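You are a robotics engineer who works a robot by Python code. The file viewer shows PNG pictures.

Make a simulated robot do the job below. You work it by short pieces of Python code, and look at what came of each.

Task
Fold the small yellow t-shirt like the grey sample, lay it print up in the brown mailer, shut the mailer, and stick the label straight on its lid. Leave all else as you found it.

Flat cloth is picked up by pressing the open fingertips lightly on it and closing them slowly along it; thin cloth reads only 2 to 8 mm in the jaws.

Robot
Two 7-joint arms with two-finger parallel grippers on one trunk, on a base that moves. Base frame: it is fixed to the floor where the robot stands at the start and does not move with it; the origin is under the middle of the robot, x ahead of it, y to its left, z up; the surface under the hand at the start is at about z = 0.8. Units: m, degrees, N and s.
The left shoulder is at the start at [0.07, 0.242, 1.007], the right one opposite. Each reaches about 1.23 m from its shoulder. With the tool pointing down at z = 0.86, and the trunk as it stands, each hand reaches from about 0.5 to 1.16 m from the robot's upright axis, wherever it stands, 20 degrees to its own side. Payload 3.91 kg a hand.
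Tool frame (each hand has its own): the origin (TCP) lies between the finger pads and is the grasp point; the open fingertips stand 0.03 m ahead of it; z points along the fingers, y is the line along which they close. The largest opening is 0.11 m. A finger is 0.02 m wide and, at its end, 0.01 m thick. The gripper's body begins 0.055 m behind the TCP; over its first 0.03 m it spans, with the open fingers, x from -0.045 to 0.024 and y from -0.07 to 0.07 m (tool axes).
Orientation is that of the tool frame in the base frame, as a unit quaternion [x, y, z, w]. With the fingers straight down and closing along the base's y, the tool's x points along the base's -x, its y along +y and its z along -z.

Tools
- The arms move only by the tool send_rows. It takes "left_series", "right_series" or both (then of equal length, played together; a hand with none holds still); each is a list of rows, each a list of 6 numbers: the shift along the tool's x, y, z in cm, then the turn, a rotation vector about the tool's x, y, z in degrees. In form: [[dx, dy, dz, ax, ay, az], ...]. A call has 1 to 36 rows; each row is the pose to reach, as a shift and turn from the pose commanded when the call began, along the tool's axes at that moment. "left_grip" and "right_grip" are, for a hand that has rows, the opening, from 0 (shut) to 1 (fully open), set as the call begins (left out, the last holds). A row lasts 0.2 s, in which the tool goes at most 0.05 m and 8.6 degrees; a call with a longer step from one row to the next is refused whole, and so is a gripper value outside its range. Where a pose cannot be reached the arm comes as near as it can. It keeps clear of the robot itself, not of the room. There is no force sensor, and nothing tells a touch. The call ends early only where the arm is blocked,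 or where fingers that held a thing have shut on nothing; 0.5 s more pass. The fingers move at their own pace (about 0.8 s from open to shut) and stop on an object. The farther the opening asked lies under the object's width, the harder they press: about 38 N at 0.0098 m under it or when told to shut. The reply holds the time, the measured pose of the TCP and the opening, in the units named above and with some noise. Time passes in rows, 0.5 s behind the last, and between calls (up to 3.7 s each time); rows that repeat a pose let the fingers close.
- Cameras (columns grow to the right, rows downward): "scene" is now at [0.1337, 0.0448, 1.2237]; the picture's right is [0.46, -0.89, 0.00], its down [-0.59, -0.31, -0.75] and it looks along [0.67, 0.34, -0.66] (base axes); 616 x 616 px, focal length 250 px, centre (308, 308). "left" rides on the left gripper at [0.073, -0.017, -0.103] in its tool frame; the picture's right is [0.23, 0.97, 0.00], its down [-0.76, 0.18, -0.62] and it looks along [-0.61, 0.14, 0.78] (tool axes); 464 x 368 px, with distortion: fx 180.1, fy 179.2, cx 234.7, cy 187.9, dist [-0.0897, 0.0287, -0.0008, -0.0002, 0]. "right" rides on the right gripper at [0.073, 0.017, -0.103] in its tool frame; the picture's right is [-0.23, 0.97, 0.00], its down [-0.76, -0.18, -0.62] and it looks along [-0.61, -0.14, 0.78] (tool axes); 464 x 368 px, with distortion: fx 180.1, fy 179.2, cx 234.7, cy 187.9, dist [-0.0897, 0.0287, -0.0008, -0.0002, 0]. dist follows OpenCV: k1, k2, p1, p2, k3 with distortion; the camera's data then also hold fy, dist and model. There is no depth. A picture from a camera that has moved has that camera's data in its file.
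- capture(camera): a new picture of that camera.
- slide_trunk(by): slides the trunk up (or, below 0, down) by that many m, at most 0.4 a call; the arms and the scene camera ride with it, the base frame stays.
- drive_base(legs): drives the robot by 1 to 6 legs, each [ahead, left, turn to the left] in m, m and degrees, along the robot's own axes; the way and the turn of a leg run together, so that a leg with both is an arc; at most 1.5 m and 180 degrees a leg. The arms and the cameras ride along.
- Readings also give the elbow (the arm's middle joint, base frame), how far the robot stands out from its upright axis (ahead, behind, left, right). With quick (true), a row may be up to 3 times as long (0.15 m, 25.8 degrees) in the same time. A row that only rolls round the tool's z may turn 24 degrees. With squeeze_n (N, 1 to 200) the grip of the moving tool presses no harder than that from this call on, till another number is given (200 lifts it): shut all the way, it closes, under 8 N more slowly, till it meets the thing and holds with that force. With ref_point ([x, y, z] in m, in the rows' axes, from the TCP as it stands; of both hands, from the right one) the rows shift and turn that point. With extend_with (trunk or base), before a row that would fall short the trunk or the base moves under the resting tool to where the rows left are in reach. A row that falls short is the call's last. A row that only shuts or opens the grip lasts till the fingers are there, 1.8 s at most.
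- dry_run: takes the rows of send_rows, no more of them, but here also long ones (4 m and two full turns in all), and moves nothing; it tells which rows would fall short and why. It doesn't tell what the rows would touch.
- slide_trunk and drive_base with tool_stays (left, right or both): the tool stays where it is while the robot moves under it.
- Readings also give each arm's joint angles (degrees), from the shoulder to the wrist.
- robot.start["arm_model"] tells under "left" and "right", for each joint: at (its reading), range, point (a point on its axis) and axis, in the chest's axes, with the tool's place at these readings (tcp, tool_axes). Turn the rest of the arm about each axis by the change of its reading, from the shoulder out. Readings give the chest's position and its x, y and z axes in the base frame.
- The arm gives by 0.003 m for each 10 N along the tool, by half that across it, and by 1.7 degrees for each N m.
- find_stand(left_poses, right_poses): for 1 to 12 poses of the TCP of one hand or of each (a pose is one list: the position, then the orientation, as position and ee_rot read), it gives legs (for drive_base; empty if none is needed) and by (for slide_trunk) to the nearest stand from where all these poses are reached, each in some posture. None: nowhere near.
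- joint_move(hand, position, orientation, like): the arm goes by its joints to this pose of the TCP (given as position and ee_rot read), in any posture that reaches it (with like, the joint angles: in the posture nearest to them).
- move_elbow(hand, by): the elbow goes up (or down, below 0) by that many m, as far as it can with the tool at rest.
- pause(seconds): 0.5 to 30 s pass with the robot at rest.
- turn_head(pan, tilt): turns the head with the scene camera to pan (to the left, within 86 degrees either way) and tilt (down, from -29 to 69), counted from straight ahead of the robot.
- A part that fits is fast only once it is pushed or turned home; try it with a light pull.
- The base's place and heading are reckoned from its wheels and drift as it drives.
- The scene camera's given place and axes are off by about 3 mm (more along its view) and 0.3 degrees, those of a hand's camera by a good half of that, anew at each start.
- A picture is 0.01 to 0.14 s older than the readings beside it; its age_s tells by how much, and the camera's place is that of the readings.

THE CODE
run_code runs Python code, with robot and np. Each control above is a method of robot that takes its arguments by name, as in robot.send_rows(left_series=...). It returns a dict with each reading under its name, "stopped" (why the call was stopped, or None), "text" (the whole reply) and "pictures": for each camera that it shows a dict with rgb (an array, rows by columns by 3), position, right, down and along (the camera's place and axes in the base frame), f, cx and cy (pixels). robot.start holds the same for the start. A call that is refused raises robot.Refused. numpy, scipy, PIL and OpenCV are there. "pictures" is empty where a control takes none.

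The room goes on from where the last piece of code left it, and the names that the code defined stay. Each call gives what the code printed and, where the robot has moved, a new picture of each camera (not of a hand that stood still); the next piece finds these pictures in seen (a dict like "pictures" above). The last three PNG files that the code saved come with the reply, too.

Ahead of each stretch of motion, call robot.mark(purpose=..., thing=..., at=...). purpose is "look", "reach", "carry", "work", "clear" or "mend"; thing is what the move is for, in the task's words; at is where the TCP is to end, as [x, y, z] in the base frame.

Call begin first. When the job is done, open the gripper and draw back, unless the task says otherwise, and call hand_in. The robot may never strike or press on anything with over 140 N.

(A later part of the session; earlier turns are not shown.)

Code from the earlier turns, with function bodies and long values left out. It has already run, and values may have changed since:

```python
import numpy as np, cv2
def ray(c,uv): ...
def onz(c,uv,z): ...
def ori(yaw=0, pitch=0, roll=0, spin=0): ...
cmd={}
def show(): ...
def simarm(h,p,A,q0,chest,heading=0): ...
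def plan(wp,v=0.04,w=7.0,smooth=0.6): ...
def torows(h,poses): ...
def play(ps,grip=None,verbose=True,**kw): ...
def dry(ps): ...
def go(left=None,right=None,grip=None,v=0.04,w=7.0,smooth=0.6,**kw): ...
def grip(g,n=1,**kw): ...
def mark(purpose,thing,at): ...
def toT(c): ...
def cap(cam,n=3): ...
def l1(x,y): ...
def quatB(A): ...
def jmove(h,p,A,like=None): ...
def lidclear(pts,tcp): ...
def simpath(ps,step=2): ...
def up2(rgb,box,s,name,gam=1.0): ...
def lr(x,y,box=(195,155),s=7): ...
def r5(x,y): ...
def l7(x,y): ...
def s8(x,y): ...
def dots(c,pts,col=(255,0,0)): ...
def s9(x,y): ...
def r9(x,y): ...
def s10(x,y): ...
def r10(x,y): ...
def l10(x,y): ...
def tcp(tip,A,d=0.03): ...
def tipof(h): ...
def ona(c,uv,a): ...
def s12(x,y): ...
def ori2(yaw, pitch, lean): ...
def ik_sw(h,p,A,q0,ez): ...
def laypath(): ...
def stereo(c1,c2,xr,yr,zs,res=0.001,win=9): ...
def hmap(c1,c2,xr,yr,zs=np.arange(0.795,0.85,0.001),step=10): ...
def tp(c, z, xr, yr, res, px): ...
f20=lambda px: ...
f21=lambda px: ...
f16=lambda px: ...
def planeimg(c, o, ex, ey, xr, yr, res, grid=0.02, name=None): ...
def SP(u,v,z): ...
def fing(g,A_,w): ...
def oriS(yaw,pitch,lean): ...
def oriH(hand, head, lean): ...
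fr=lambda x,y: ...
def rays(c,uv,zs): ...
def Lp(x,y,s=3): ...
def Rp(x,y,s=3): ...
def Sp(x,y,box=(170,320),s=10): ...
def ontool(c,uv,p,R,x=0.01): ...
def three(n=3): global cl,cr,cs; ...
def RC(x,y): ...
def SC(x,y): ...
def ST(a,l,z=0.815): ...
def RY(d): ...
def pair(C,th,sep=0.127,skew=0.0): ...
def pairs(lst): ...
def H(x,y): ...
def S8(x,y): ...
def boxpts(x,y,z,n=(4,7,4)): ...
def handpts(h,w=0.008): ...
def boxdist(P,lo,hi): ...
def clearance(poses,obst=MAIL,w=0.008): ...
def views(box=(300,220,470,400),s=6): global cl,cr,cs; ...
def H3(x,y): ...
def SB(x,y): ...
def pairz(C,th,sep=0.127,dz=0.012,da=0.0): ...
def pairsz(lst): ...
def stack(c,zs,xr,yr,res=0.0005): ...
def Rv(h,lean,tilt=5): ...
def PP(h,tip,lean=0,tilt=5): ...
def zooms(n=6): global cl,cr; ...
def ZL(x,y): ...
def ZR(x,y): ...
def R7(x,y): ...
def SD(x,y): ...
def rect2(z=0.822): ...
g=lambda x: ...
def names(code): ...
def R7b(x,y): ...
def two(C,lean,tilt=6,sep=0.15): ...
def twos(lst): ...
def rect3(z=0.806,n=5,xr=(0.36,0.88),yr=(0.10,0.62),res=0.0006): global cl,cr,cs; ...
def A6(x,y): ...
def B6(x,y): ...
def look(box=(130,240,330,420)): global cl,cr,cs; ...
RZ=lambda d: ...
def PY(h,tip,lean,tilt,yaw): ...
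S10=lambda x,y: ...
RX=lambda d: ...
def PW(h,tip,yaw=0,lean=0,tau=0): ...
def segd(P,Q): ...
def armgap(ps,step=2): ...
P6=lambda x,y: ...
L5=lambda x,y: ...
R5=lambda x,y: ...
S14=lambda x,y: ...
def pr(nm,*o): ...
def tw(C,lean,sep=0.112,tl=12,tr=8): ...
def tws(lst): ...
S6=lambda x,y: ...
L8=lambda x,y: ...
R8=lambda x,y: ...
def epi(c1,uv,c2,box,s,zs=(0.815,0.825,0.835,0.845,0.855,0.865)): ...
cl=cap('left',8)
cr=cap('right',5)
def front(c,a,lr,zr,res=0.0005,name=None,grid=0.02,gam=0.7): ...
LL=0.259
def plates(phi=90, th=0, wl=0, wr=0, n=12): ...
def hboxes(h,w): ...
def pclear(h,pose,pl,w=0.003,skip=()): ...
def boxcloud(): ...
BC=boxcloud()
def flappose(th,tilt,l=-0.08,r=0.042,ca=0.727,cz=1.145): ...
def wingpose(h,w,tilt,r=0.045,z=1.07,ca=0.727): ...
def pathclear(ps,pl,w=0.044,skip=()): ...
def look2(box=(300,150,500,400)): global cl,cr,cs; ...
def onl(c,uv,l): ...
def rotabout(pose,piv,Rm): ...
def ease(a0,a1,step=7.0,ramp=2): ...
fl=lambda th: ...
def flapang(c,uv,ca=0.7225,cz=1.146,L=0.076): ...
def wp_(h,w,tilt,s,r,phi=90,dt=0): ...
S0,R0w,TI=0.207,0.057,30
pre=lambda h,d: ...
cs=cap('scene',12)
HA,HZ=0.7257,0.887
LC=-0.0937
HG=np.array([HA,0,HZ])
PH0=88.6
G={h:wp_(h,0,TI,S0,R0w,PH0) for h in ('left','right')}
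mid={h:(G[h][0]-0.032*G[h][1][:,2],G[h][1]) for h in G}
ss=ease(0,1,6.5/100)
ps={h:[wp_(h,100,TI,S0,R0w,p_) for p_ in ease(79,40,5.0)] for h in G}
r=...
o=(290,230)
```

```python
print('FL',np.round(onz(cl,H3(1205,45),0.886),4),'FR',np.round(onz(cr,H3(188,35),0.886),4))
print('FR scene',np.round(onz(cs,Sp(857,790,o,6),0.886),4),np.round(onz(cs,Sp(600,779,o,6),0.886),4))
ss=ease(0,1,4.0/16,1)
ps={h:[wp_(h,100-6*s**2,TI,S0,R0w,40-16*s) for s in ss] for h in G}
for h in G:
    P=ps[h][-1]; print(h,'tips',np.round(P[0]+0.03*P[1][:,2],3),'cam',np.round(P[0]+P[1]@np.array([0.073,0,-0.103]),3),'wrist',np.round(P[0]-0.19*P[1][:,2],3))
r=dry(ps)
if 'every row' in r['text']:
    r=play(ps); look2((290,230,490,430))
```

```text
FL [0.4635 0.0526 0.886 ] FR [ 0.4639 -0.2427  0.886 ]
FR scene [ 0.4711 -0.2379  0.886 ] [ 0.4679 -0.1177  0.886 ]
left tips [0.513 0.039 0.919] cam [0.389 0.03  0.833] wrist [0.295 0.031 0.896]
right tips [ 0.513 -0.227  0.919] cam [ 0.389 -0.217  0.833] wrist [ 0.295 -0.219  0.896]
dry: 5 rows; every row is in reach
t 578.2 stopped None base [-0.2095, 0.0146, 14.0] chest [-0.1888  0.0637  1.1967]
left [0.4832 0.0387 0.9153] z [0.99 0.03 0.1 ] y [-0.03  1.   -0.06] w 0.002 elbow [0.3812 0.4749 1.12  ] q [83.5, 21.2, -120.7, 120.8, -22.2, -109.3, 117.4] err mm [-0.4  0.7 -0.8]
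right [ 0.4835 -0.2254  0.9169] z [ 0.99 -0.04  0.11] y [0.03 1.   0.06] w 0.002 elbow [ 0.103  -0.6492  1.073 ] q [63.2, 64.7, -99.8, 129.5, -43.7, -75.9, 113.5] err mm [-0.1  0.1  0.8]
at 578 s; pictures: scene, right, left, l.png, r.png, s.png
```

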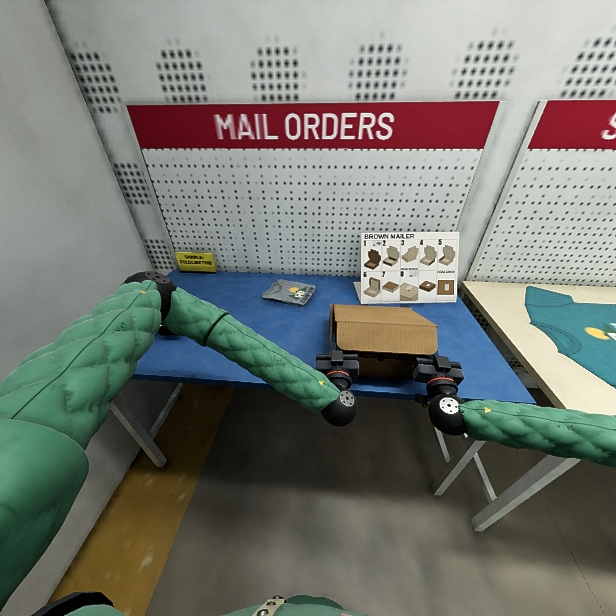

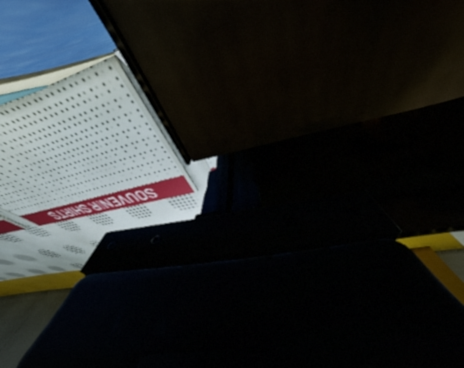

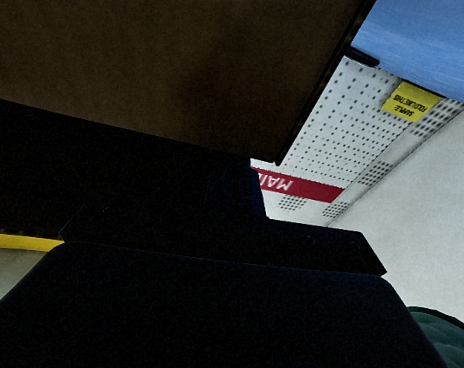

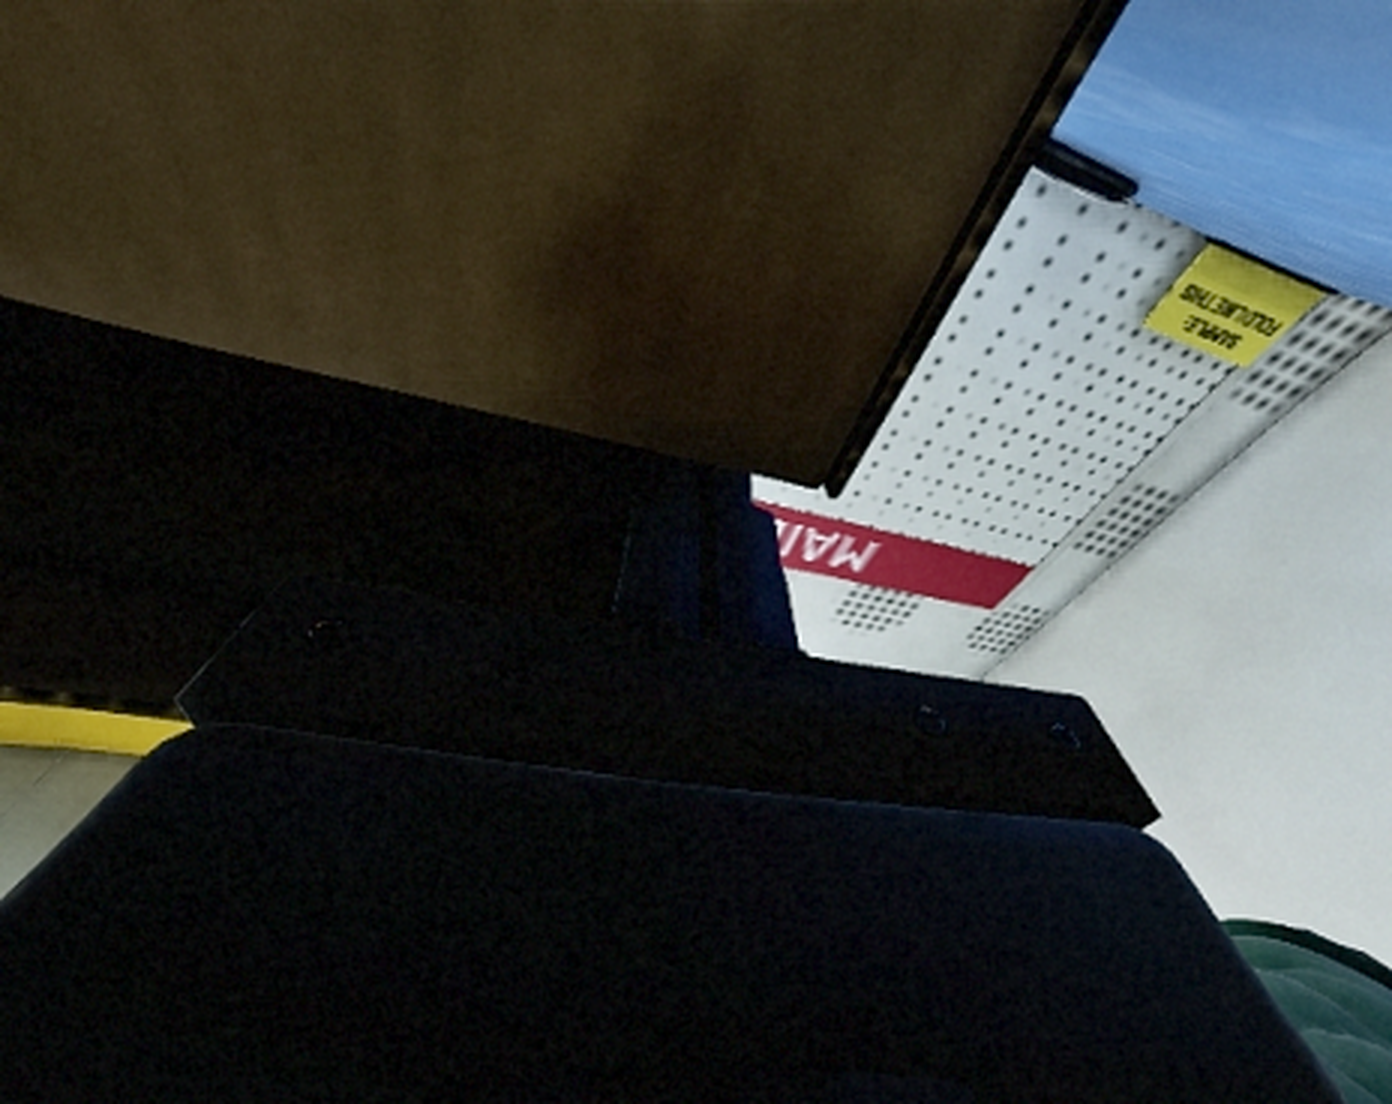

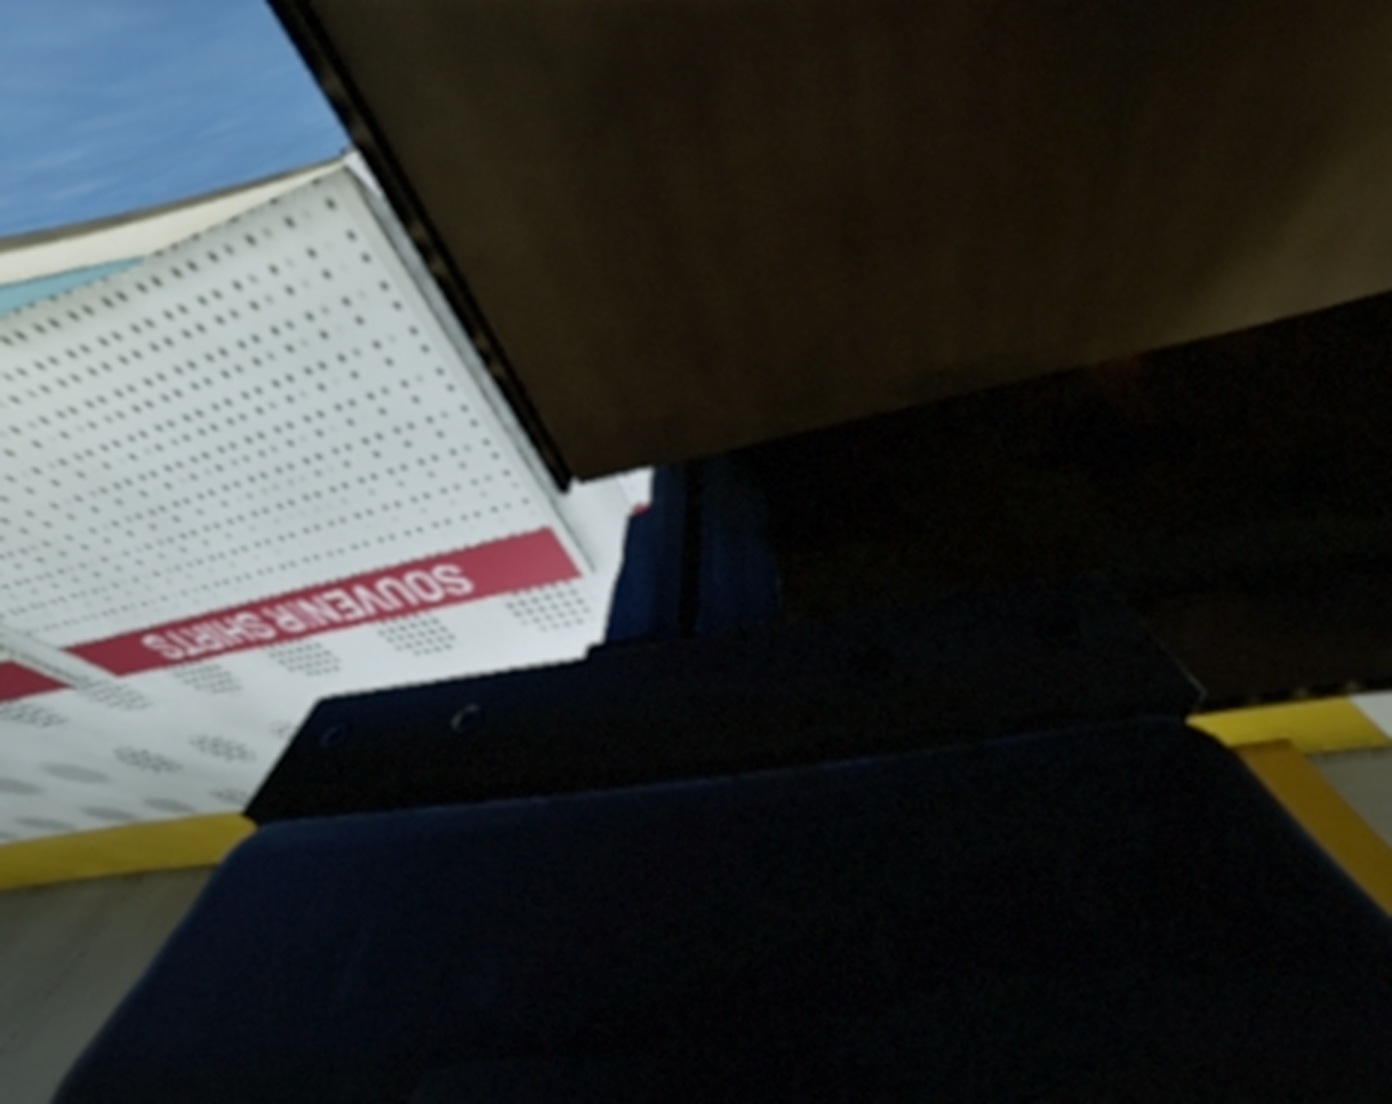

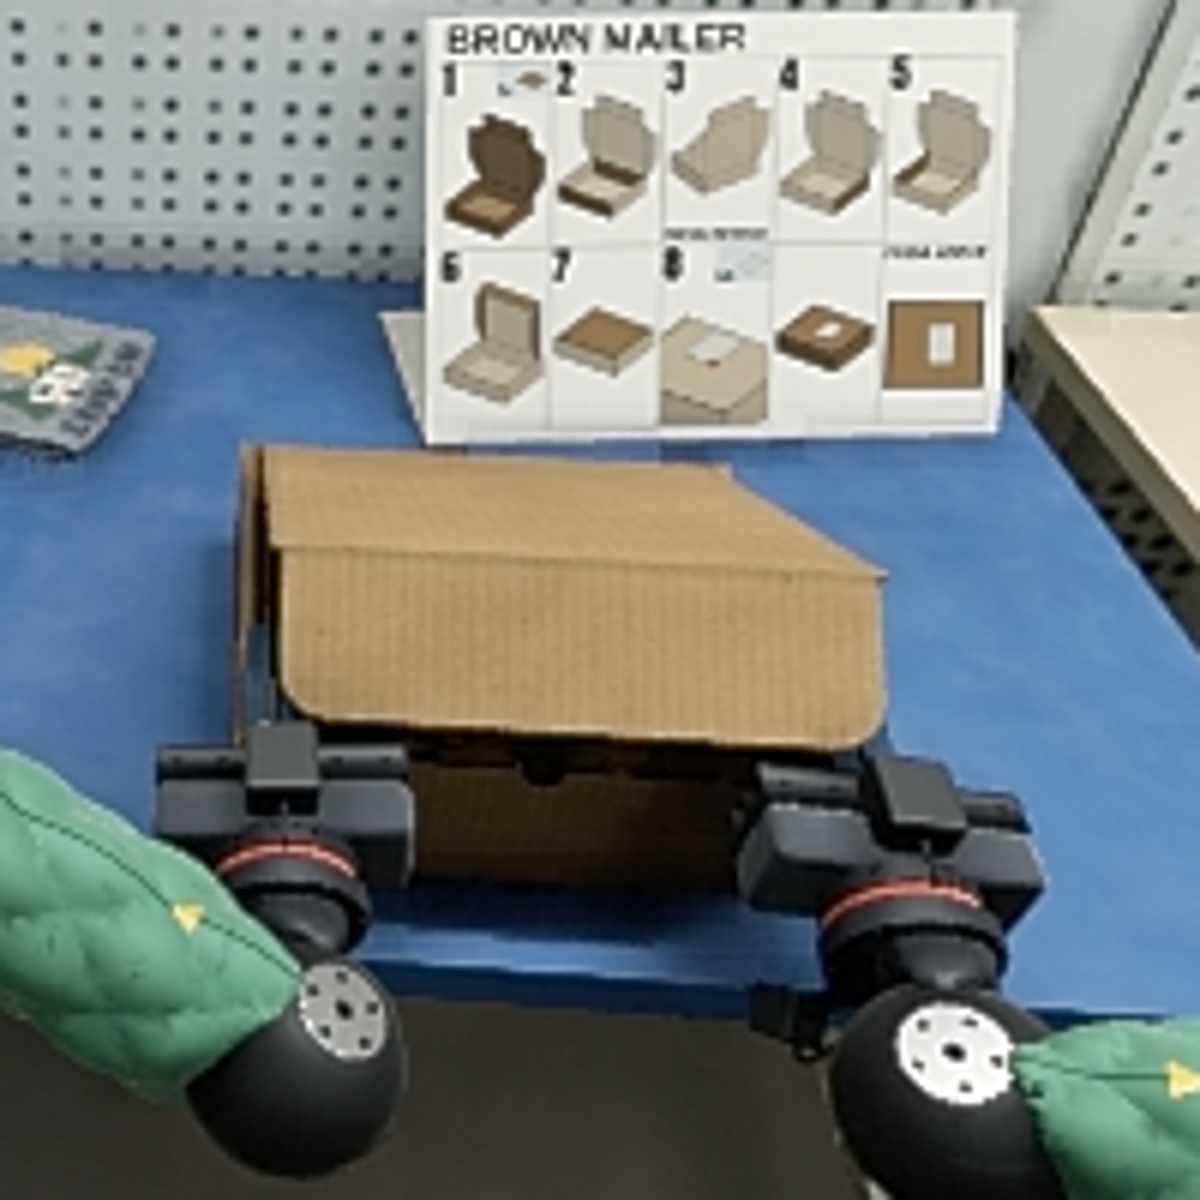

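```python
def lidang(c,uv,rad=0.26,da=0.004):
    v=ray(c,uv); p=c['position']; d=np.array([p[0]-HA-da,p[2]-HZ]); vv=np.array([v[0],v[2]]); A_=vv@vv; B_=2*d@vv; C_=d@d-rad*rad; s=(-B_-np.sqrt(B_*B_-4*A_*C_))/(2*A_); q=p+s*v
    return round(float(np.degrees(np.arctan2(q[2]-HZ,HA+da-q[0]))),1),np.round(q,3)
print(onl(cs,Sp(886,575,o,6),LC-0.138),onl(cs,Sp(272,545,o,6),LC+0.138))
print('wall corner L',np.round(onl(cl,H3(833,495),0.0555),4),'R',np.round(onl(cr,H3(566,490),-0.243),4))
print('wall corner L',np.round(ona(cl,H3(833,495),0.4635),4),'R',np.round(ona(cr,H3(566,490),0.4635),4))
def lidframe(phi):
    u=np.array([-np.cos(np.radians(phi)),0,np.sin(np.radians(phi))]); n=np.array([-np.sin(np.radians(phi)),0,-np.cos(np.radians(phi))]); return u,n
def tipcorners(A,w=0.0): return np.array([[sx*0.01,sy*(w/2+0.0095),0.03] for sx in (1,-1) for sy in (1,-1)])@A.T
def onlid(phi,s,l,A,gap=0.0,w=0.0):
    u,n=lidframe(phi); C=tipcorners(A,w); d=C@n; k=d>d.max()-1e-3; c=C[k].mean(0)
    return (np.array([HA,l,HZ])+s*u-(0.0016+gap)*n-c,A)
AR=ori(12,16)
PR=onlid(24,0.195,-0.125,AR,0.002)
p0,A0=cmd['right']
wpR=[(p0-0.04*A0[:,2],A0),(p0-0.085*A0[:,2]+np.array([0,-0.005,0.012]),RY(8)@A0),(tcp((0.415,-0.215,1.0),ori(8,62)),ori(8,62)),(tcp((0.47,-0.165,1.04),ori(12,34)),ori(12,34)),(PR[0]+np.array([0.0,-0.005,0.04]),AR),PR]
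ps=plan({'right':wpR},v=[0.025,0.035,0.04,0.04,0.035,0.02],w=7)
pl=plates(24,69,92,92); pl['box']=BC
pl['table']=np.array([(0.415,l,z) for l in np.linspace(-0.4,0.2,61) for z in (0.77,0.8)])
for i,P in enumerate(ps['right']):
    c_=pclear('right',P,pl,0.014); print(i,np.round(P[0]+0.03*P[1][:,2],3),c_['lid'],c_['flap'],c_['box'],c_['table'])
armgap(ps); r=dry(ps)
```

```text
[ 0.50386692 -0.2317      0.99023555] [0.51639791 0.0443     0.97953196]
wall corner L [0.4703 0.0555 0.8877] R [ 0.4671 -0.243   0.8853]
wall corner L [0.4635 0.0521 0.8833] R [ 0.4635 -0.2411  0.883 ]
0 [ 0.506 -0.226  0.919] (0.051, 'f+') (0.013, 'g+') (0.013, 'g-') (0.02, 'cam')
1 [ 0.486 -0.226  0.917] (0.061, 'f+') (0.013, 'g+') (0.014, 'g-') (0.039, 'cam')
2 [ 0.458 -0.226  0.917] (0.072, 'f+') (0.011, 'g+') (0.019, 'f-') (0.073, 'cam')
3 [ 0.434 -0.227  0.924] (0.079, 'f+') (0.005, 'f+') (0.039, 'f-') (0.111, 'cam')
4 [ 0.426 -0.224  0.942] (0.074, 'f-') (0.01, 'f+') (0.057, 'f-') (0.131, 'f-')
5 [ 0.422 -0.221  0.961] (0.067, 'f-') (0.021, 'f+') (0.076, 'f-') (0.152, 'f-')
6 [ 0.419 -0.218  0.981] (0.065, 'f-') (0.037, 'f-') (0.096, 'f-') (0.172, 'f-')
7 [ 0.42  -0.212  0.998] (0.064, 'f-') (0.049, 'f-') (0.112, 'f-') (0.19, 'f-')
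8 [ 0.43  -0.202  1.01 ] (0.057, 'f-') (0.051, 'f-') (0.12, 'f-') (0.202, 'f+')
9 [ 0.444 -0.189  1.02 ] (0.05, 'f-') (0.049, 'f-') (0.128, 'f-') (0.213, 'f+')
10 [ 0.457 -0.177  1.029] (0.047, 'f-') (0.047, 'f-') (0.136, 'f-') (0.225, 'f+')
11 [ 0.474 -0.166  1.035] (0.042, 'f-') (0.042, 'f-') (0.143, 'f-') (0.234, 'f+')
12 [ 0.5   -0.156  1.03 ] (0.033, 'f+') (0.033, 'f+') (0.141, 'f+') (0.237, 'f+')
13 [ 0.529 -0.147  1.021] (0.034, 'f+') (0.037, 'f+') (0.141, 'f+') (0.24, 'f+')
14 [ 0.552 -0.139  1.01 ] (0.034, 'f+') (0.053, 'f+') (0.143, 'f-') (0.242, 'f+')
15 [ 0.56  -0.135  0.994] (0.022, 'f+') (0.054, 'g+') (0.131, 'f-') (0.232, 'f+')
16 [ 0.56  -0.133  0.978] (0.008, 'f+') (0.048, 'g+') (0.121, 'f-') (0.22, 'f+')
17 [ 0.56  -0.132  0.972] (0.004, 'f+') (0.047, 'g+') (0.117, 'f-') (0.215, 'f+')
gap [0.247, 0.253, 0.256, 0.269, 0.269, 0.259, 0.242, 0.225, 0.207, 0.204]
{'left': array([  83.,   21., -121.,  120.,  -22., -109.,  118.]), 'right': array([  50.,   37.,  -40.,  114.,   56., -110.,   40.])}
dry: 18 rows; right hand would fall short: row 6, 7, 8, 9, 10, 11 (row 6: joint 4 at its end (1 is at the shoulder); short by 0.012 m and 3.0 degrees; another posture of the arm reaches the last pose; with extend_with the robot looks for a place from which the rows are in reach)
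at 578 s; pictures: scene
```

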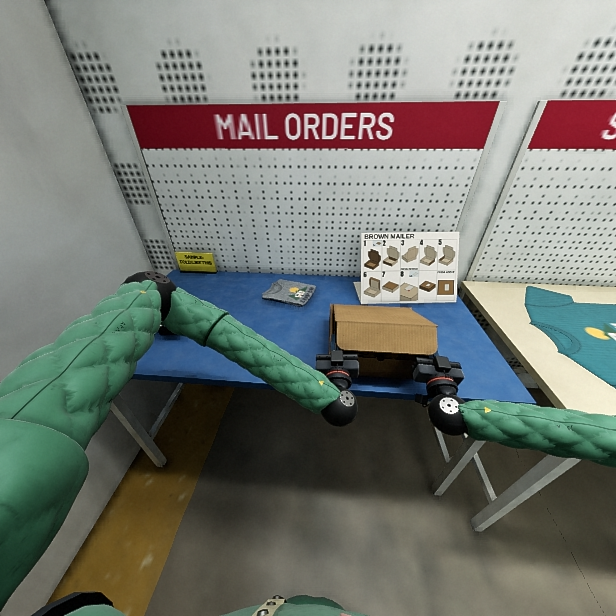

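```python
print(lidang(cs,Sp(886,575,o,6)),lidang(cs,Sp(272,545,o,6)),lidang(cs,Sp(580,560,o,6)))
AR=ori(40,24)
PR=onlid(24,0.195,-0.12,AR,0.002)
TP=lambda tip,A:(tcp(tip,A),A)
wpR=[(p0-0.022*A0[:,2],A0),TP((0.474,-0.232,0.917),RZ(4)@A0),TP((0.472,-0.268,0.925),ori(16,88)),TP((0.49,-0.272,0.995),ori(32,62)),TP((0.52,-0.215,1.025),ori(40,40)),(PR[0]+np.array([0.0,-0.012,0.032]),AR),PR]
ps=plan({'right':wpR},v=[0.02,0.02,0.025,0.04,0.04,0.035,0.02],w=7,smooth=0.5)
for i,P in enumerate(ps['right']):
    c_=pclear('right',P,pl,0.014); print(i,np.round(P[0]+0.03*P[1][:,2],3),c_['lid'],c_['flap'],c_['wr'],c_['box'],c_['table'])
armgap(ps); r=dry(ps)
```

```text
(25.2, array([ 0.494, -0.227,  0.998])) (25.0, array([0.494, 0.045, 0.997])) (25.1, array([ 0.494, -0.093,  0.997]))
0 [ 0.507 -0.226  0.919] (0.05, 'f+') (0.013, 'body') (0.004, 'f-') (0.013, 'g-') (0.019, 'cam')
1 [ 0.491 -0.227  0.917] (0.058, 'f+') (0.013, 'g+') (0.006, 'f-') (0.014, 'g-') (0.034, 'cam')
2 [ 0.477 -0.234  0.918] (0.064, 'f+') (0.012, 'g+') (0.011, 'f+') (0.019, 'f-') (0.049, 'cam')
3 [ 0.474 -0.247  0.92 ] (0.064, 'f+') (0.013, 'g+') (0.017, 'f+') (0.023, 'f+') (0.057, 'cam')
4 [ 0.473 -0.261  0.925] (0.062, 'f+') (0.024, 'g+') (0.026, 'f+') (0.028, 'f+') (0.064, 'cam')
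5 [ 0.475 -0.268  0.934] (0.055, 'f+') (0.029, 'g+') (0.03, 'f+') (0.038, 'f+') (0.076, 'cam')
6 [ 0.479 -0.269  0.949] (0.042, 'f+') (0.03, 'f+') (0.029, 'f+') (0.053, 'f+') (0.096, 'cam')
7 [ 0.483 -0.27   0.965] (0.031, 'f+') (0.028, 'f+') (0.027, 'f+') (0.069, 'f+') (0.12, 'cam')
8 [ 0.487 -0.271  0.98 ] (0.025, 'f+') (0.029, 'f+') (0.027, 'f+') (0.085, 'f+') (0.146, 'cam')
9 [ 0.491 -0.268  0.994] (0.023, 'f+') (0.028, 'f+') (0.025, 'f+') (0.099, 'f+') (0.171, 'cam')
10 [ 0.499 -0.255  1.004] (0.014, 'f+') (0.018, 'f+') (0.017, 'f+') (0.108, 'f+') (0.195, 'cam')
11 [ 0.508 -0.238  1.012] (0.013, 'f+') (0.013, 'f+') (0.015, 'f+') (0.118, 'f-') (0.218, 'cam')
12 [ 0.517 -0.222  1.02 ] (0.024, 'f+') (0.024, 'f+') (0.028, 'f+') (0.126, 'f-') (0.23, 'f+')
13 [ 0.528 -0.199  1.021] (0.029, 'f+') (0.031, 'f+') (0.04, 'f-') (0.129, 'f-') (0.235, 'f+')
14 [ 0.542 -0.172  1.015] (0.03, 'f+') (0.039, 'f+') (0.055, 'f-') (0.13, 'f-') (0.236, 'f+')
15 [ 0.555 -0.146  1.008] (0.03, 'f+') (0.048, 'g+') (0.076, 'f-') (0.135, 'f-') (0.237, 'f+')
16 [ 0.562 -0.13   0.995] (0.021, 'f+') (0.046, 'g+') (0.081, 'cam') (0.132, 'f+') (0.23, 'f+')
17 [ 0.562 -0.124  0.98 ] (0.008, 'f+') (0.04, 'g+') (0.068, 'cam') (0.12, 'f+') (0.218, 'f+')
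18 [ 0.562 -0.121  0.974] (0.002, 'f+') (0.038, 'g+') (0.063, 'cam') (0.116, 'f+') (0.213, 'f+')
gap [0.248, 0.267, 0.305, 0.319, 0.33, 0.324, 0.301, 0.257, 0.217, 0.2, 0.2]
{'left': array([  83.,   21., -121.,  120.,  -22., -109.,  118.]), 'right': array([ 104.,   52., -110.,  115.,   84.,  -56.,   25.])}
dry: 19 rows; every row is in reach
at 578 s; pictures: scene
```

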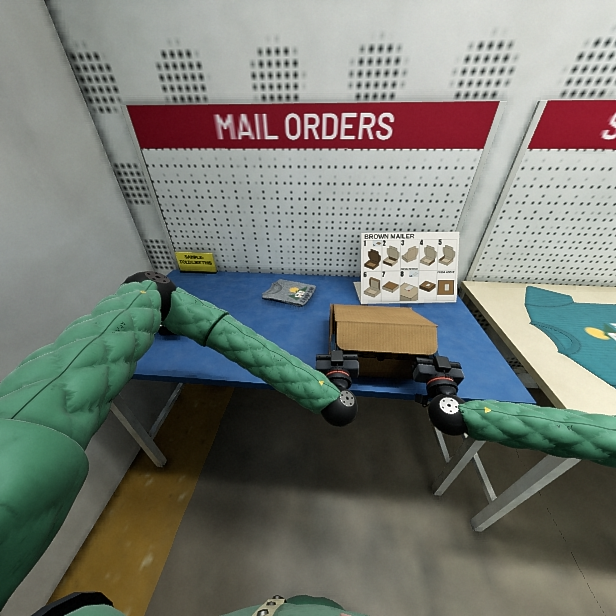

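```python
PR=onlid(24.6,0.195,-0.12,AR,0.001,0.022)
wpR=[(p0-0.022*A0[:,2],A0),TP((0.474,-0.233,0.917),RZ(4)@A0),TP((0.472,-0.272,0.925),ori(16,88)),TP((0.49,-0.278,1.005),ori(32,62)),TP((0.52,-0.22,1.033),ori(40,40)),(PR[0]+np.array([0.0,-0.012,0.032]),AR),PR]
ps=plan({'right':wpR},v=[0.02,0.02,0.025,0.04,0.04,0.035,0.016],w=7,smooth=0.5)
ps['right']=[cmd['right']]+ps['right']
r=dry(ps)
if 'every row' in r['text']:
    mark('reach','mailer lid',PR[0])
    r=play(ps,grip={'right':0.2}); look2((290,230,490,430))
```

```text
dry: 20 rows; every row is in reach
t 583.5 stopped None base [-0.2095, 0.0146, 14.1] chest [-0.1876  0.064   1.1966]
left [0.4832 0.0386 0.9159] z [0.99 0.03 0.1 ] y [-0.03  1.   -0.06] w 0.002 elbow [0.3822 0.4746 1.121 ] q [83.6, 21.2, -120.7, 121.0, -22.0, -109.4, 117.0] err mm [-0.5  0.5 -0.2]
right [ 0.5602 -0.138   1.0023] z [ 0.31  0.26 -0.91] y [-0.64  0.76 -0.  ] w 0.0221 elbow [ 0.2109 -0.5885  1.285 ] q [106.8, 53.2, -112.4, 115.5, 84.9, -55.1, 23.7] err mm [-0.2 -0.3  0.3]
at 583 s; pictures: scene, right, l.png, r.png, s.png
```

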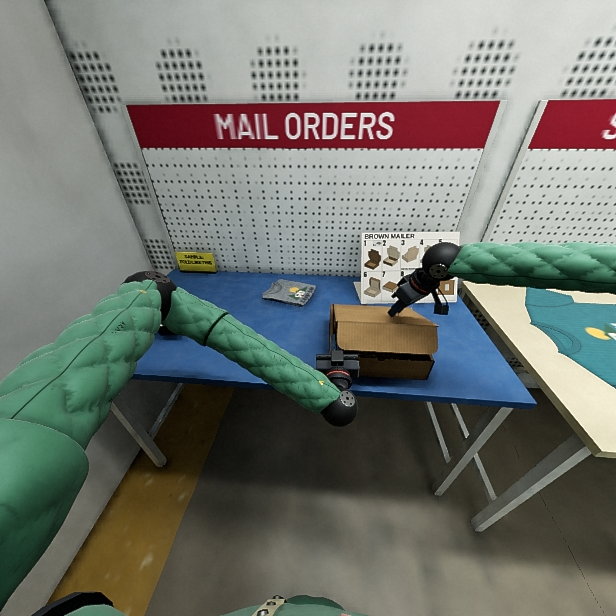

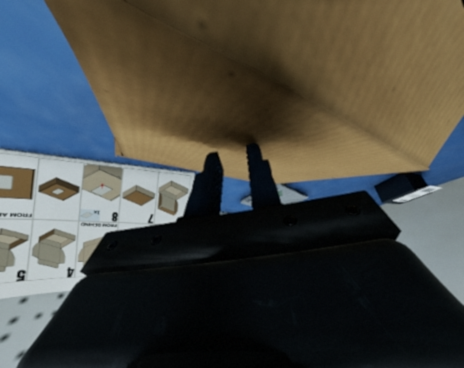

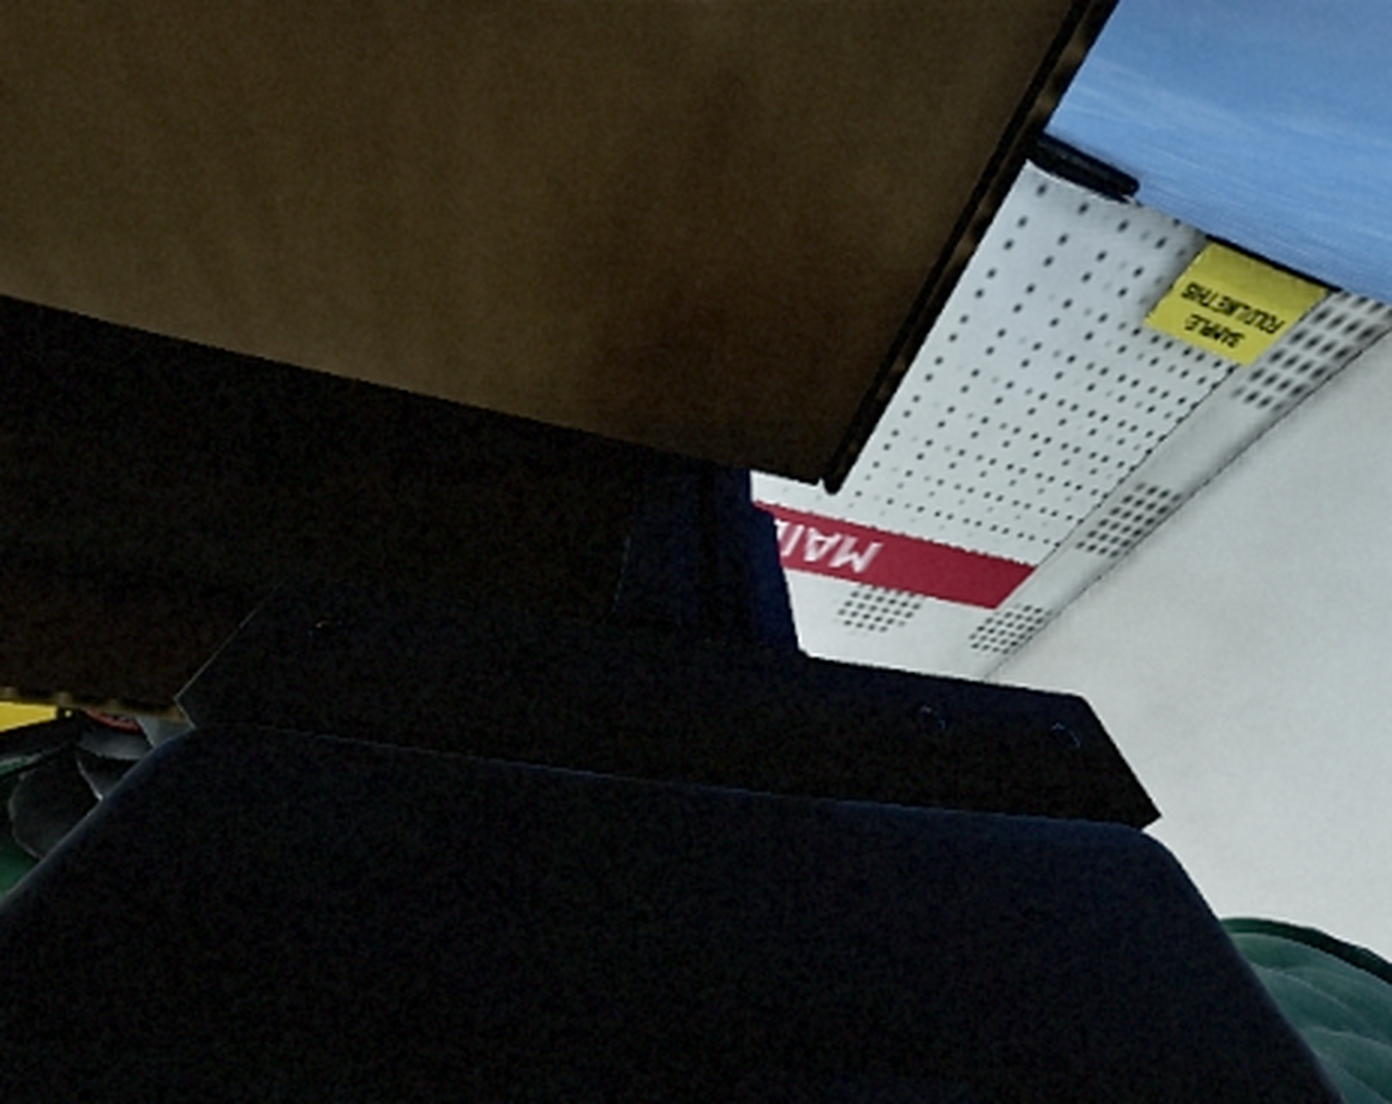

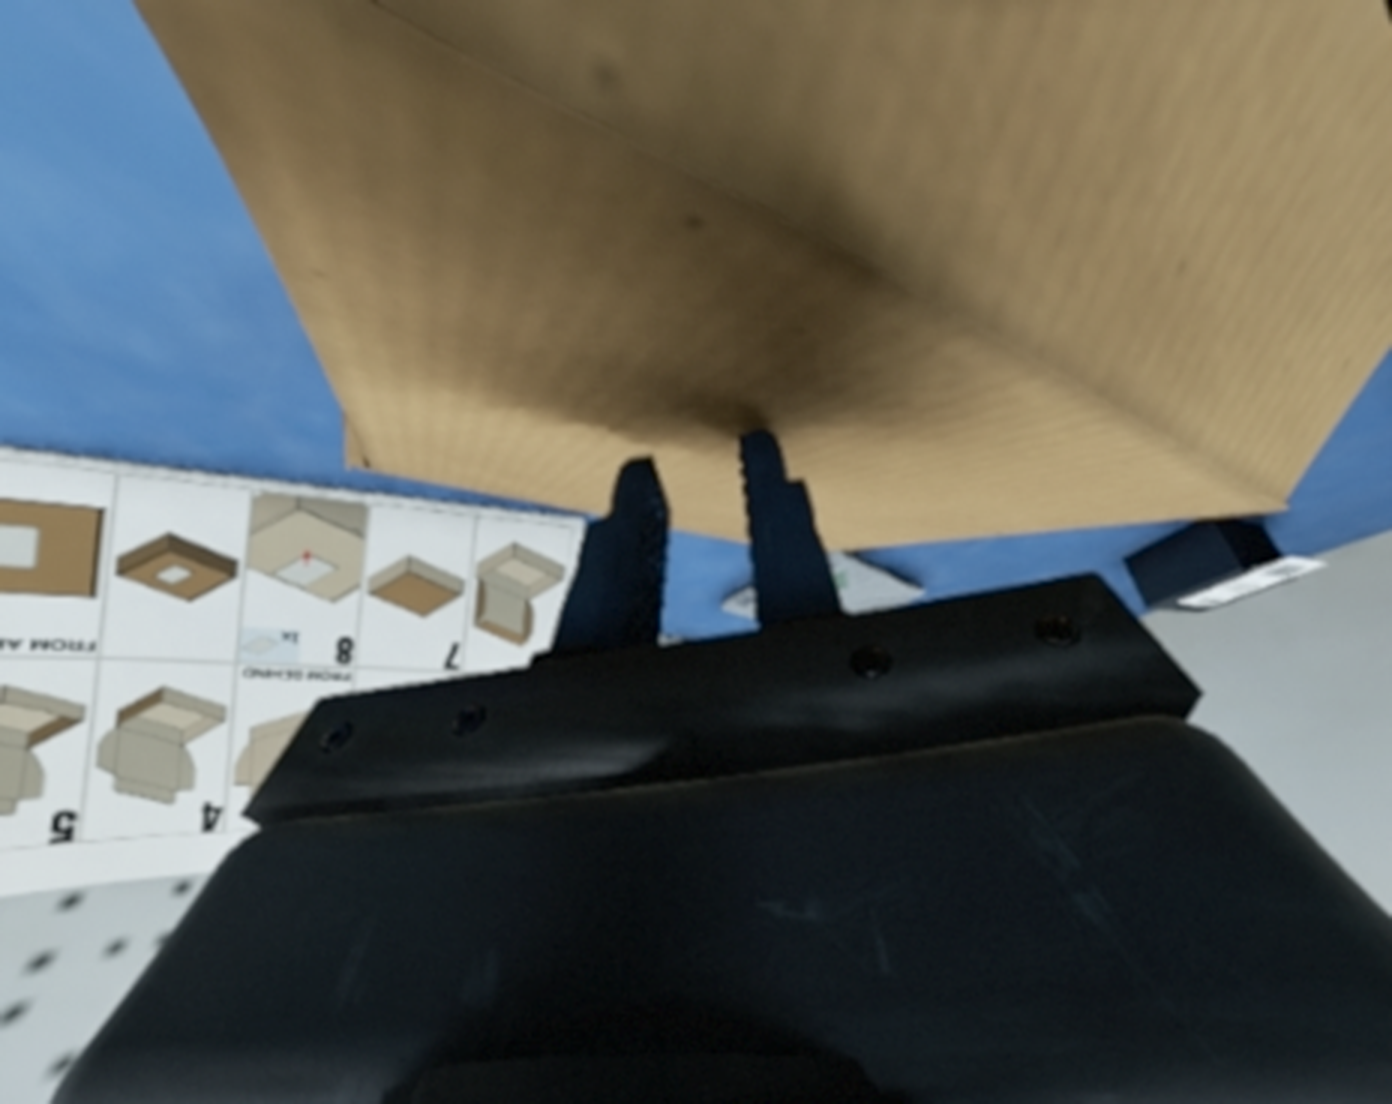

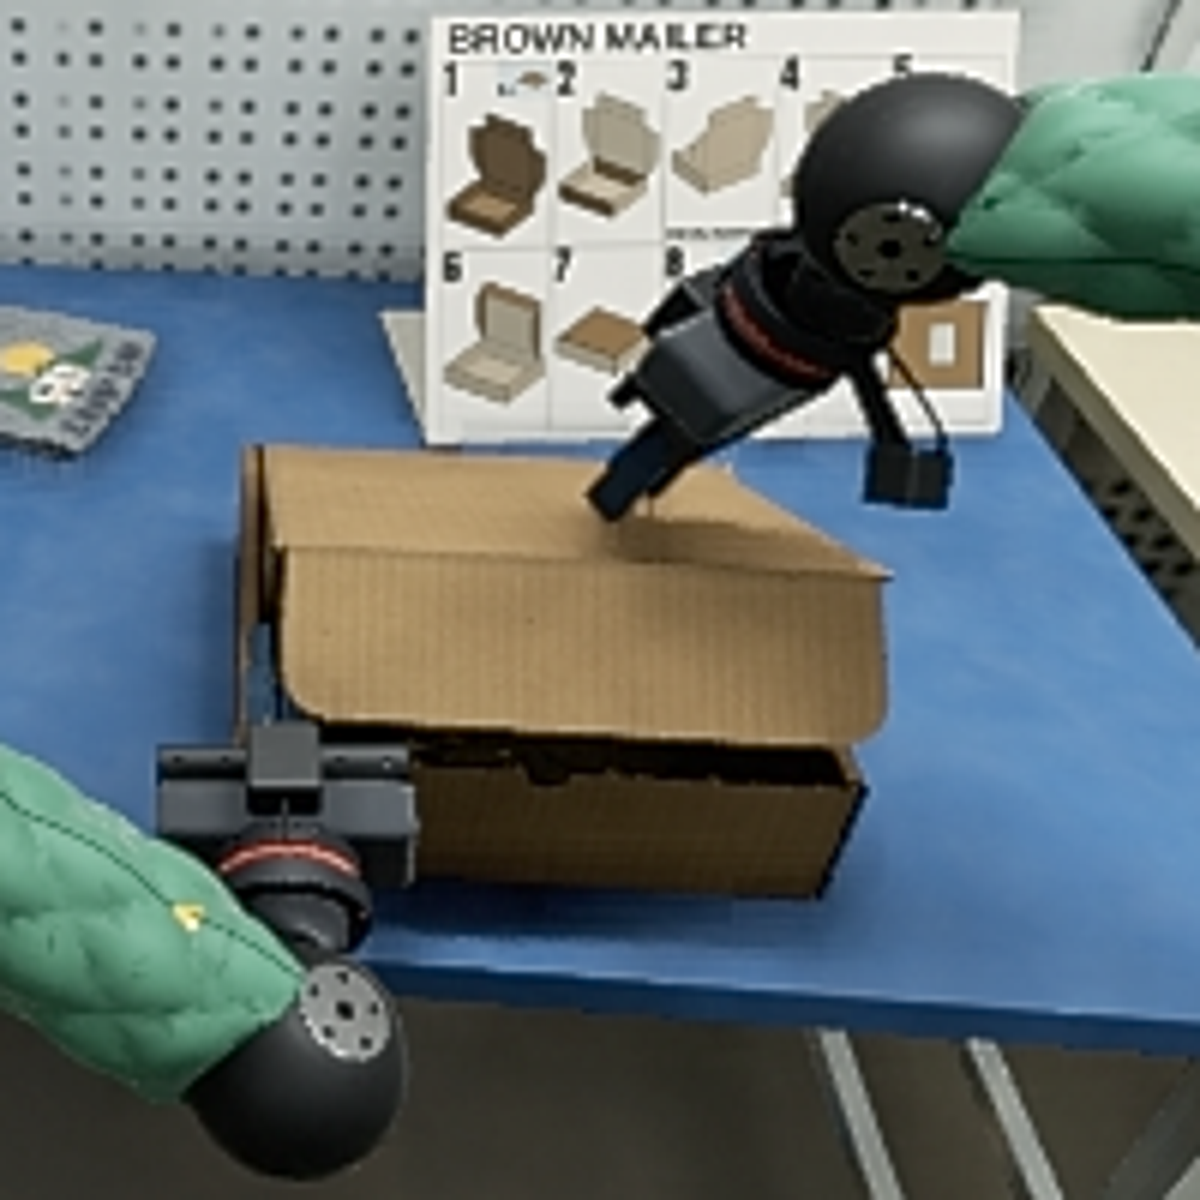

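```python
print(lidang(cs,Sp(890,576,o,6)),lidang(cs,Sp(274,545,o,6)))
print('FR',np.round(onz(cs,Sp(866,788,o,6),0.886),4),'BL',np.round(onz(cs,Sp(243,446,o,6),0.886),4))
CR=tipcorners(AR,0.022); cR=CR[np.argmax(CR@lidframe(24)[1])]
def rlid(phi,gap=0.0,s=0.195,l=-0.12):
    u,n=lidframe(phi); return (np.array([HA,l,HZ])+s*u-(0.0016+gap)*n-cR,AR)
print(np.round(rlid(24.6,0.001)[0]-cmd['right'][0],4))
AL=ori(-22,66)
CL=tipcorners(AL,0.022)
def lflap(phi,th,r=0.044,l=-0.085,gap=0.0):
    u,n=lidframe(phi); t=np.radians(th); f=u*np.cos(t)+n*np.sin(t); m=-u*np.sin(t)+n*np.cos(t)  # m: inward normal
    k=np.argsort(-(CL@np.array([1.,0,0])))[:1]; side=[i for i in range(4) if i%2==k[0]%2]; c=CL[side].mean(0); sup=(CL@m).max()-c@m
    return (np.array([HA,l,HZ])+LL*u+r*f-(0.0016+gap+sup)*m-c,AL)
p0,A0=cmd['left']
wpL=[(p0-0.022*A0[:,2],A0),TP((0.46,0.04,0.913),RZ(-6)@A0),TP((0.413,0.03,0.915),ori(-16,90)),TP((0.408,-0.03,0.955),ori(-22,76)),lflap(24.3,69,gap=0.022),lflap(24.3,69,gap=0.002)]
ps=plan({'left':wpL},v=[0.02,0.025,0.03,0.035,0.035,0.018],w=7,smooth=0.5)
pl=plates(24.3,69,92,92); pl['box']=BC; pl['table']=np.array([(0.415,l,z) for l in np.linspace(-0.4,0.2,61) for z in (0.77,0.8)])
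for i,P in enumerate(ps['left']):
    c_=pclear('left',P,pl,0.022); print(i,np.round(P[0]+0.03*P[1][:,2],3),c_['flap'],c_['wl'],c_['box'],c_['table'])
seq=[(24.3,69),(24.2,80),(23.5,92),(22,102),(20,107),(16,107),(13,105)]
for p_,t_ in seq:
    P=lflap(p_,t_); pl=plates(p_,t_,91,91); pl['box']=BC; c_=pclear('left',P,pl,0.022)
    u,n=lidframe(p_); tip=HG+LL*u+0.076*(u*np.cos(np.radians(t_))+n*np.sin(np.radians(t_)))
    print(p_,t_,np.round(P[0]+0.03*P[1][:,2],3),c_['flap'],c_['box'],'flap tip',np.round(tip,3))
full={'left':ps['left']+[lflap(*x) for x in seq],'right':[cmd['right']]*len(ps['left'])+[rlid(x[0]) for x in seq]}
armgap(full); r=dry(full)
```

```text
(25.2, array([ 0.494, -0.227,  0.998])) (25.1, array([0.494, 0.045, 0.997]))
FR [ 0.4729 -0.2416  0.886 ] BL [0.735  0.0575 0.886 ]
[0. 0. 0.]
0 [0.507 0.039 0.919] (0.013, 'body') (0.008, 'f+') (0.014, 'g+') (0.019, 'cam')
1 [0.489 0.039 0.917] (0.015, 'g-') (0.009, 'f+') (0.013, 'g+') (0.036, 'cam')
2 [0.466 0.039 0.914] (0.015, 'g-') (0.024, 'f+') (0.015, 'f+') (0.058, 'cam')
3 [0.443 0.036 0.914] (0.015, 'f-') (0.045, 'f+') (0.022, 'f+') (0.083, 'cam')
4 [0.422 0.029 0.916] (0.021, 'f-') (0.062, 'f+') (0.039, 'f+') (0.105, 'g+')
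5 [0.412 0.011 0.928] (0.019, 'f+') (0.071, 'f+') (0.054, 'f+') (0.118, 'f+')
6 [ 0.41  -0.016  0.945] (0.018, 'f+') (0.082, 'f+') (0.068, 'f+') (0.135, 'f+')
7 [ 0.413 -0.043  0.959] (0.02, 'f+') (0.097, 'f+') (0.077, 'f+') (0.15, 'f+')
8 [ 0.422 -0.073  0.971] (0.021, 'f+') (0.114, 'f+') (0.083, 'f+') (0.161, 'f+')
9 [ 0.431 -0.097  0.977] (0.02, 'f+') (0.12, 'body') (0.086, 'f+') (0.168, 'f-')
10 [ 0.441 -0.104  0.972] (0.009, 'f+') (0.113, 'body') (0.078, 'f+') (0.163, 'f-')
11 [ 0.445 -0.104  0.968] (0.004, 'f+') (0.108, 'body') (0.073, 'f+') (0.16, 'f-')
24.3 69 [ 0.447 -0.104  0.967] (0.002, 'f+') (0.071, 'f+') flap tip [0.436 0.    0.94 ]
24.2 80 [ 0.454 -0.104  0.959] (0.002, 'f+') (0.063, 'f+') flap tip [0.447 0.    0.93 ]
23.5 92 [ 0.463 -0.104  0.95 ] (0.002, 'f+') (0.054, 'f+') flap tip [0.46 0.   0.92]
22 102 [ 0.467 -0.104  0.941] (0.002, 'f+') (0.045, 'f+') flap tip [0.472 0.    0.909]
20 107 [ 0.467 -0.104  0.932] (0.002, 'f+') (0.036, 'f-') flap tip [0.478 0.    0.9  ]
16 107 [ 0.464 -0.104  0.914] (0.002, 'f+') (0.018, 'f+') flap tip [0.478 0.    0.882]
13 105 [ 0.462 -0.104  0.901] (0.002, 'f+') (0.005, 'f+') flap tip [0.476 0.    0.869]
gap [0.213, 0.235, 0.257, 0.227, 0.174, 0.139, 0.135, 0.128, 0.124, 0.127, 0.127]
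{'left': array([  89.,   16., -116.,  123.,    7.,  -80.,  109.]), 'right': array([ 104.,   53., -114.,  116.,   81.,  -53.,   26.])}
dry: 19 rows; every row is in reach
at 583 s; pictures: scene
```

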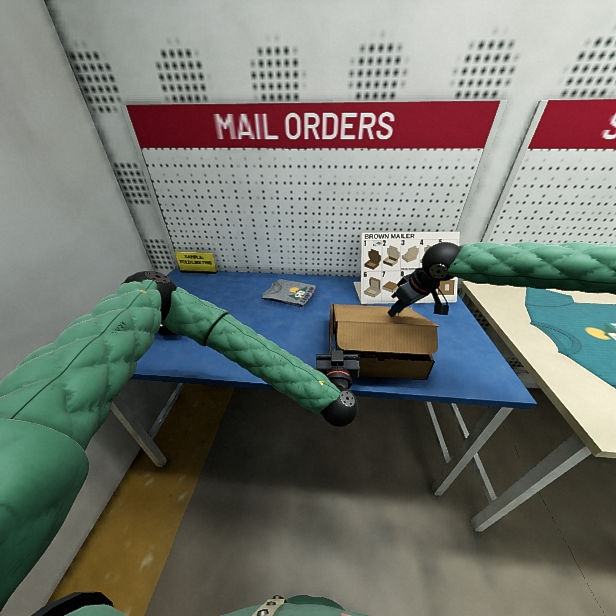

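```python
pr('crease L',(cs,Sp(274,545,o,6)),(cr,H3(1287,510)))
pr('back R',(cs,Sp(731,468,o,6)),(cr,H3(346,466)))
print('back R (right cam)',np.round(onz(cr,H3(346,466),0.886),4), 'hinge pts',[np.round(onz(cr,H3(*uv),0.889),4) for uv in ((420,478),(560,507))])
print('crease via r', [lidang(cr,H3(*uv),0.26,0.003) for uv in ((380,3),(700,180),(1287,510))])
print('wall L',np.round(onz(cl,H3(830,493),0.886),4))
def handgap(PL,PR_,wl=0.022,wr=0.022):
    best=(9,)
    for bn,(lo,hi) in hboxes('right',wr).items():
        P=boxpts((lo[0],hi[0]),(lo[1],hi[1]),(lo[2],hi[2]),(5,5,5))@PR_[1].T+PR_[0]
        d=pclear('left',PL,{'x':P},wl)['x']
        if d[0]<best[0]: best=(d[0],d[1],bn)
    return best
print([handgap(a_,b_) for a_,b_ in zip(full['left'][6:],full['right'][6:])])
```

```text
crease L [0.495 0.045 0.994] [0.002 0.002]
back R [ 0.74  -0.245  0.88 ] [0.0027 0.0027]
back R (right cam) [ 0.7266 -0.243   0.886 ] hinge pts [array([ 0.7204, -0.2082,  0.889 ]), array([ 0.7224, -0.1344,  0.889 ])]
crease via r [(24.5, array([ 0.492, -0.209,  0.995])), (24.8, array([ 0.493, -0.174,  0.996])), (24.7, array([0.493, 0.034, 0.996]))]
wall L [0.4669 0.053  0.886 ]
[(0.14, 'f-', 'body'), (0.115, 'f-', 'body'), (0.092, 'f-', 'body'), (0.074, 'f+', 'body'), (0.072, 'f+', 'body'), (0.073, 'f+', 'body'), (0.072, 'f+', 'body'), (0.072, 'body', 'cam'), (0.065, 'body', 'cam'), (0.062, 'body', 'cam'), (0.06, 'body', 'cam'), (0.061, 'body', 'cam'), (0.063, 'body', 'cam')]
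at 583 s; pictures: none, as the robot has not moved
```

```python
HA=0.728; HG=np.array([HA,0,HZ])
c_now=cmd['right'][0]+cR; d_=c_now-HG; sR=np.hypot(d_[0],d_[2]); phR=np.degrees(np.arctan2(d_[2],-d_[0]))-np.degrees(0.0016/sR); print(sR,phR)
rl=lambda phi: rlid(phi,0.0,sR,c_now[1])
wpL=[(p0-0.022*A0[:,2],A0),TP((0.46,0.04,0.913),RZ(-6)@A0),TP((0.415,0.03,0.915),ori(-16,90)),TP((0.41,-0.03,0.955),ori(-22,76)),lflap(24.6,69,gap=0.022),lflap(24.6,69,gap=0.003)]
ps=plan({'left':wpL},v=[0.02,0.025,0.03,0.035,0.035,0.018],w=7,smooth=0.5)
ps['left']=[cmd['left']]+ps['left']
mark('reach','mailer lid flap',ps['left'][-1][0])
r=play(ps,grip={'left':0.2},verbose=False)
seq=[(24.4,73),(24.2,79),(23.8,86),(23.2,93),(22.4,99),(21.5,104),(20.6,106.5),(20,107)]
mark('work','mailer lid flap',lflap(13.5,105)[0])
r=play({'left':[lflap(*x) for x in seq],'right':[rl(x[0]) for x in seq]})
look2((290,230,490,430))
```

```text
0.19709808743754914 24.61237588958866
t 588.8 stopped None base [-0.2095, 0.0146, 14.1] chest [-0.1878  0.0635  1.1962]
left [ 0.4437 -0.0937  0.9437] z [ 0.85 -0.34 -0.41] y [0.37 0.93 0.  ] w 0.0221 elbow [0.3902 0.4489 1.131 ] q [83.8, 18.8, -105.7, 124.6, 7.3, -82.3, 98.4] err mm [-0.6  0.  -0.4]
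right [ 0.5535 -0.1379  0.988 ] z [ 0.31  0.26 -0.91] y [-0.64  0.76 -0.  ] w 0.0221 elbow [ 0.2104 -0.5904  1.278 ] q [105.8, 53.5, -112.7, 116.3, 83.3, -54.5, 24.8] err mm [-0.7 -0.2  0.6]
at 589 s; pictures: scene, right, left, l.png, r.png, s.png
```

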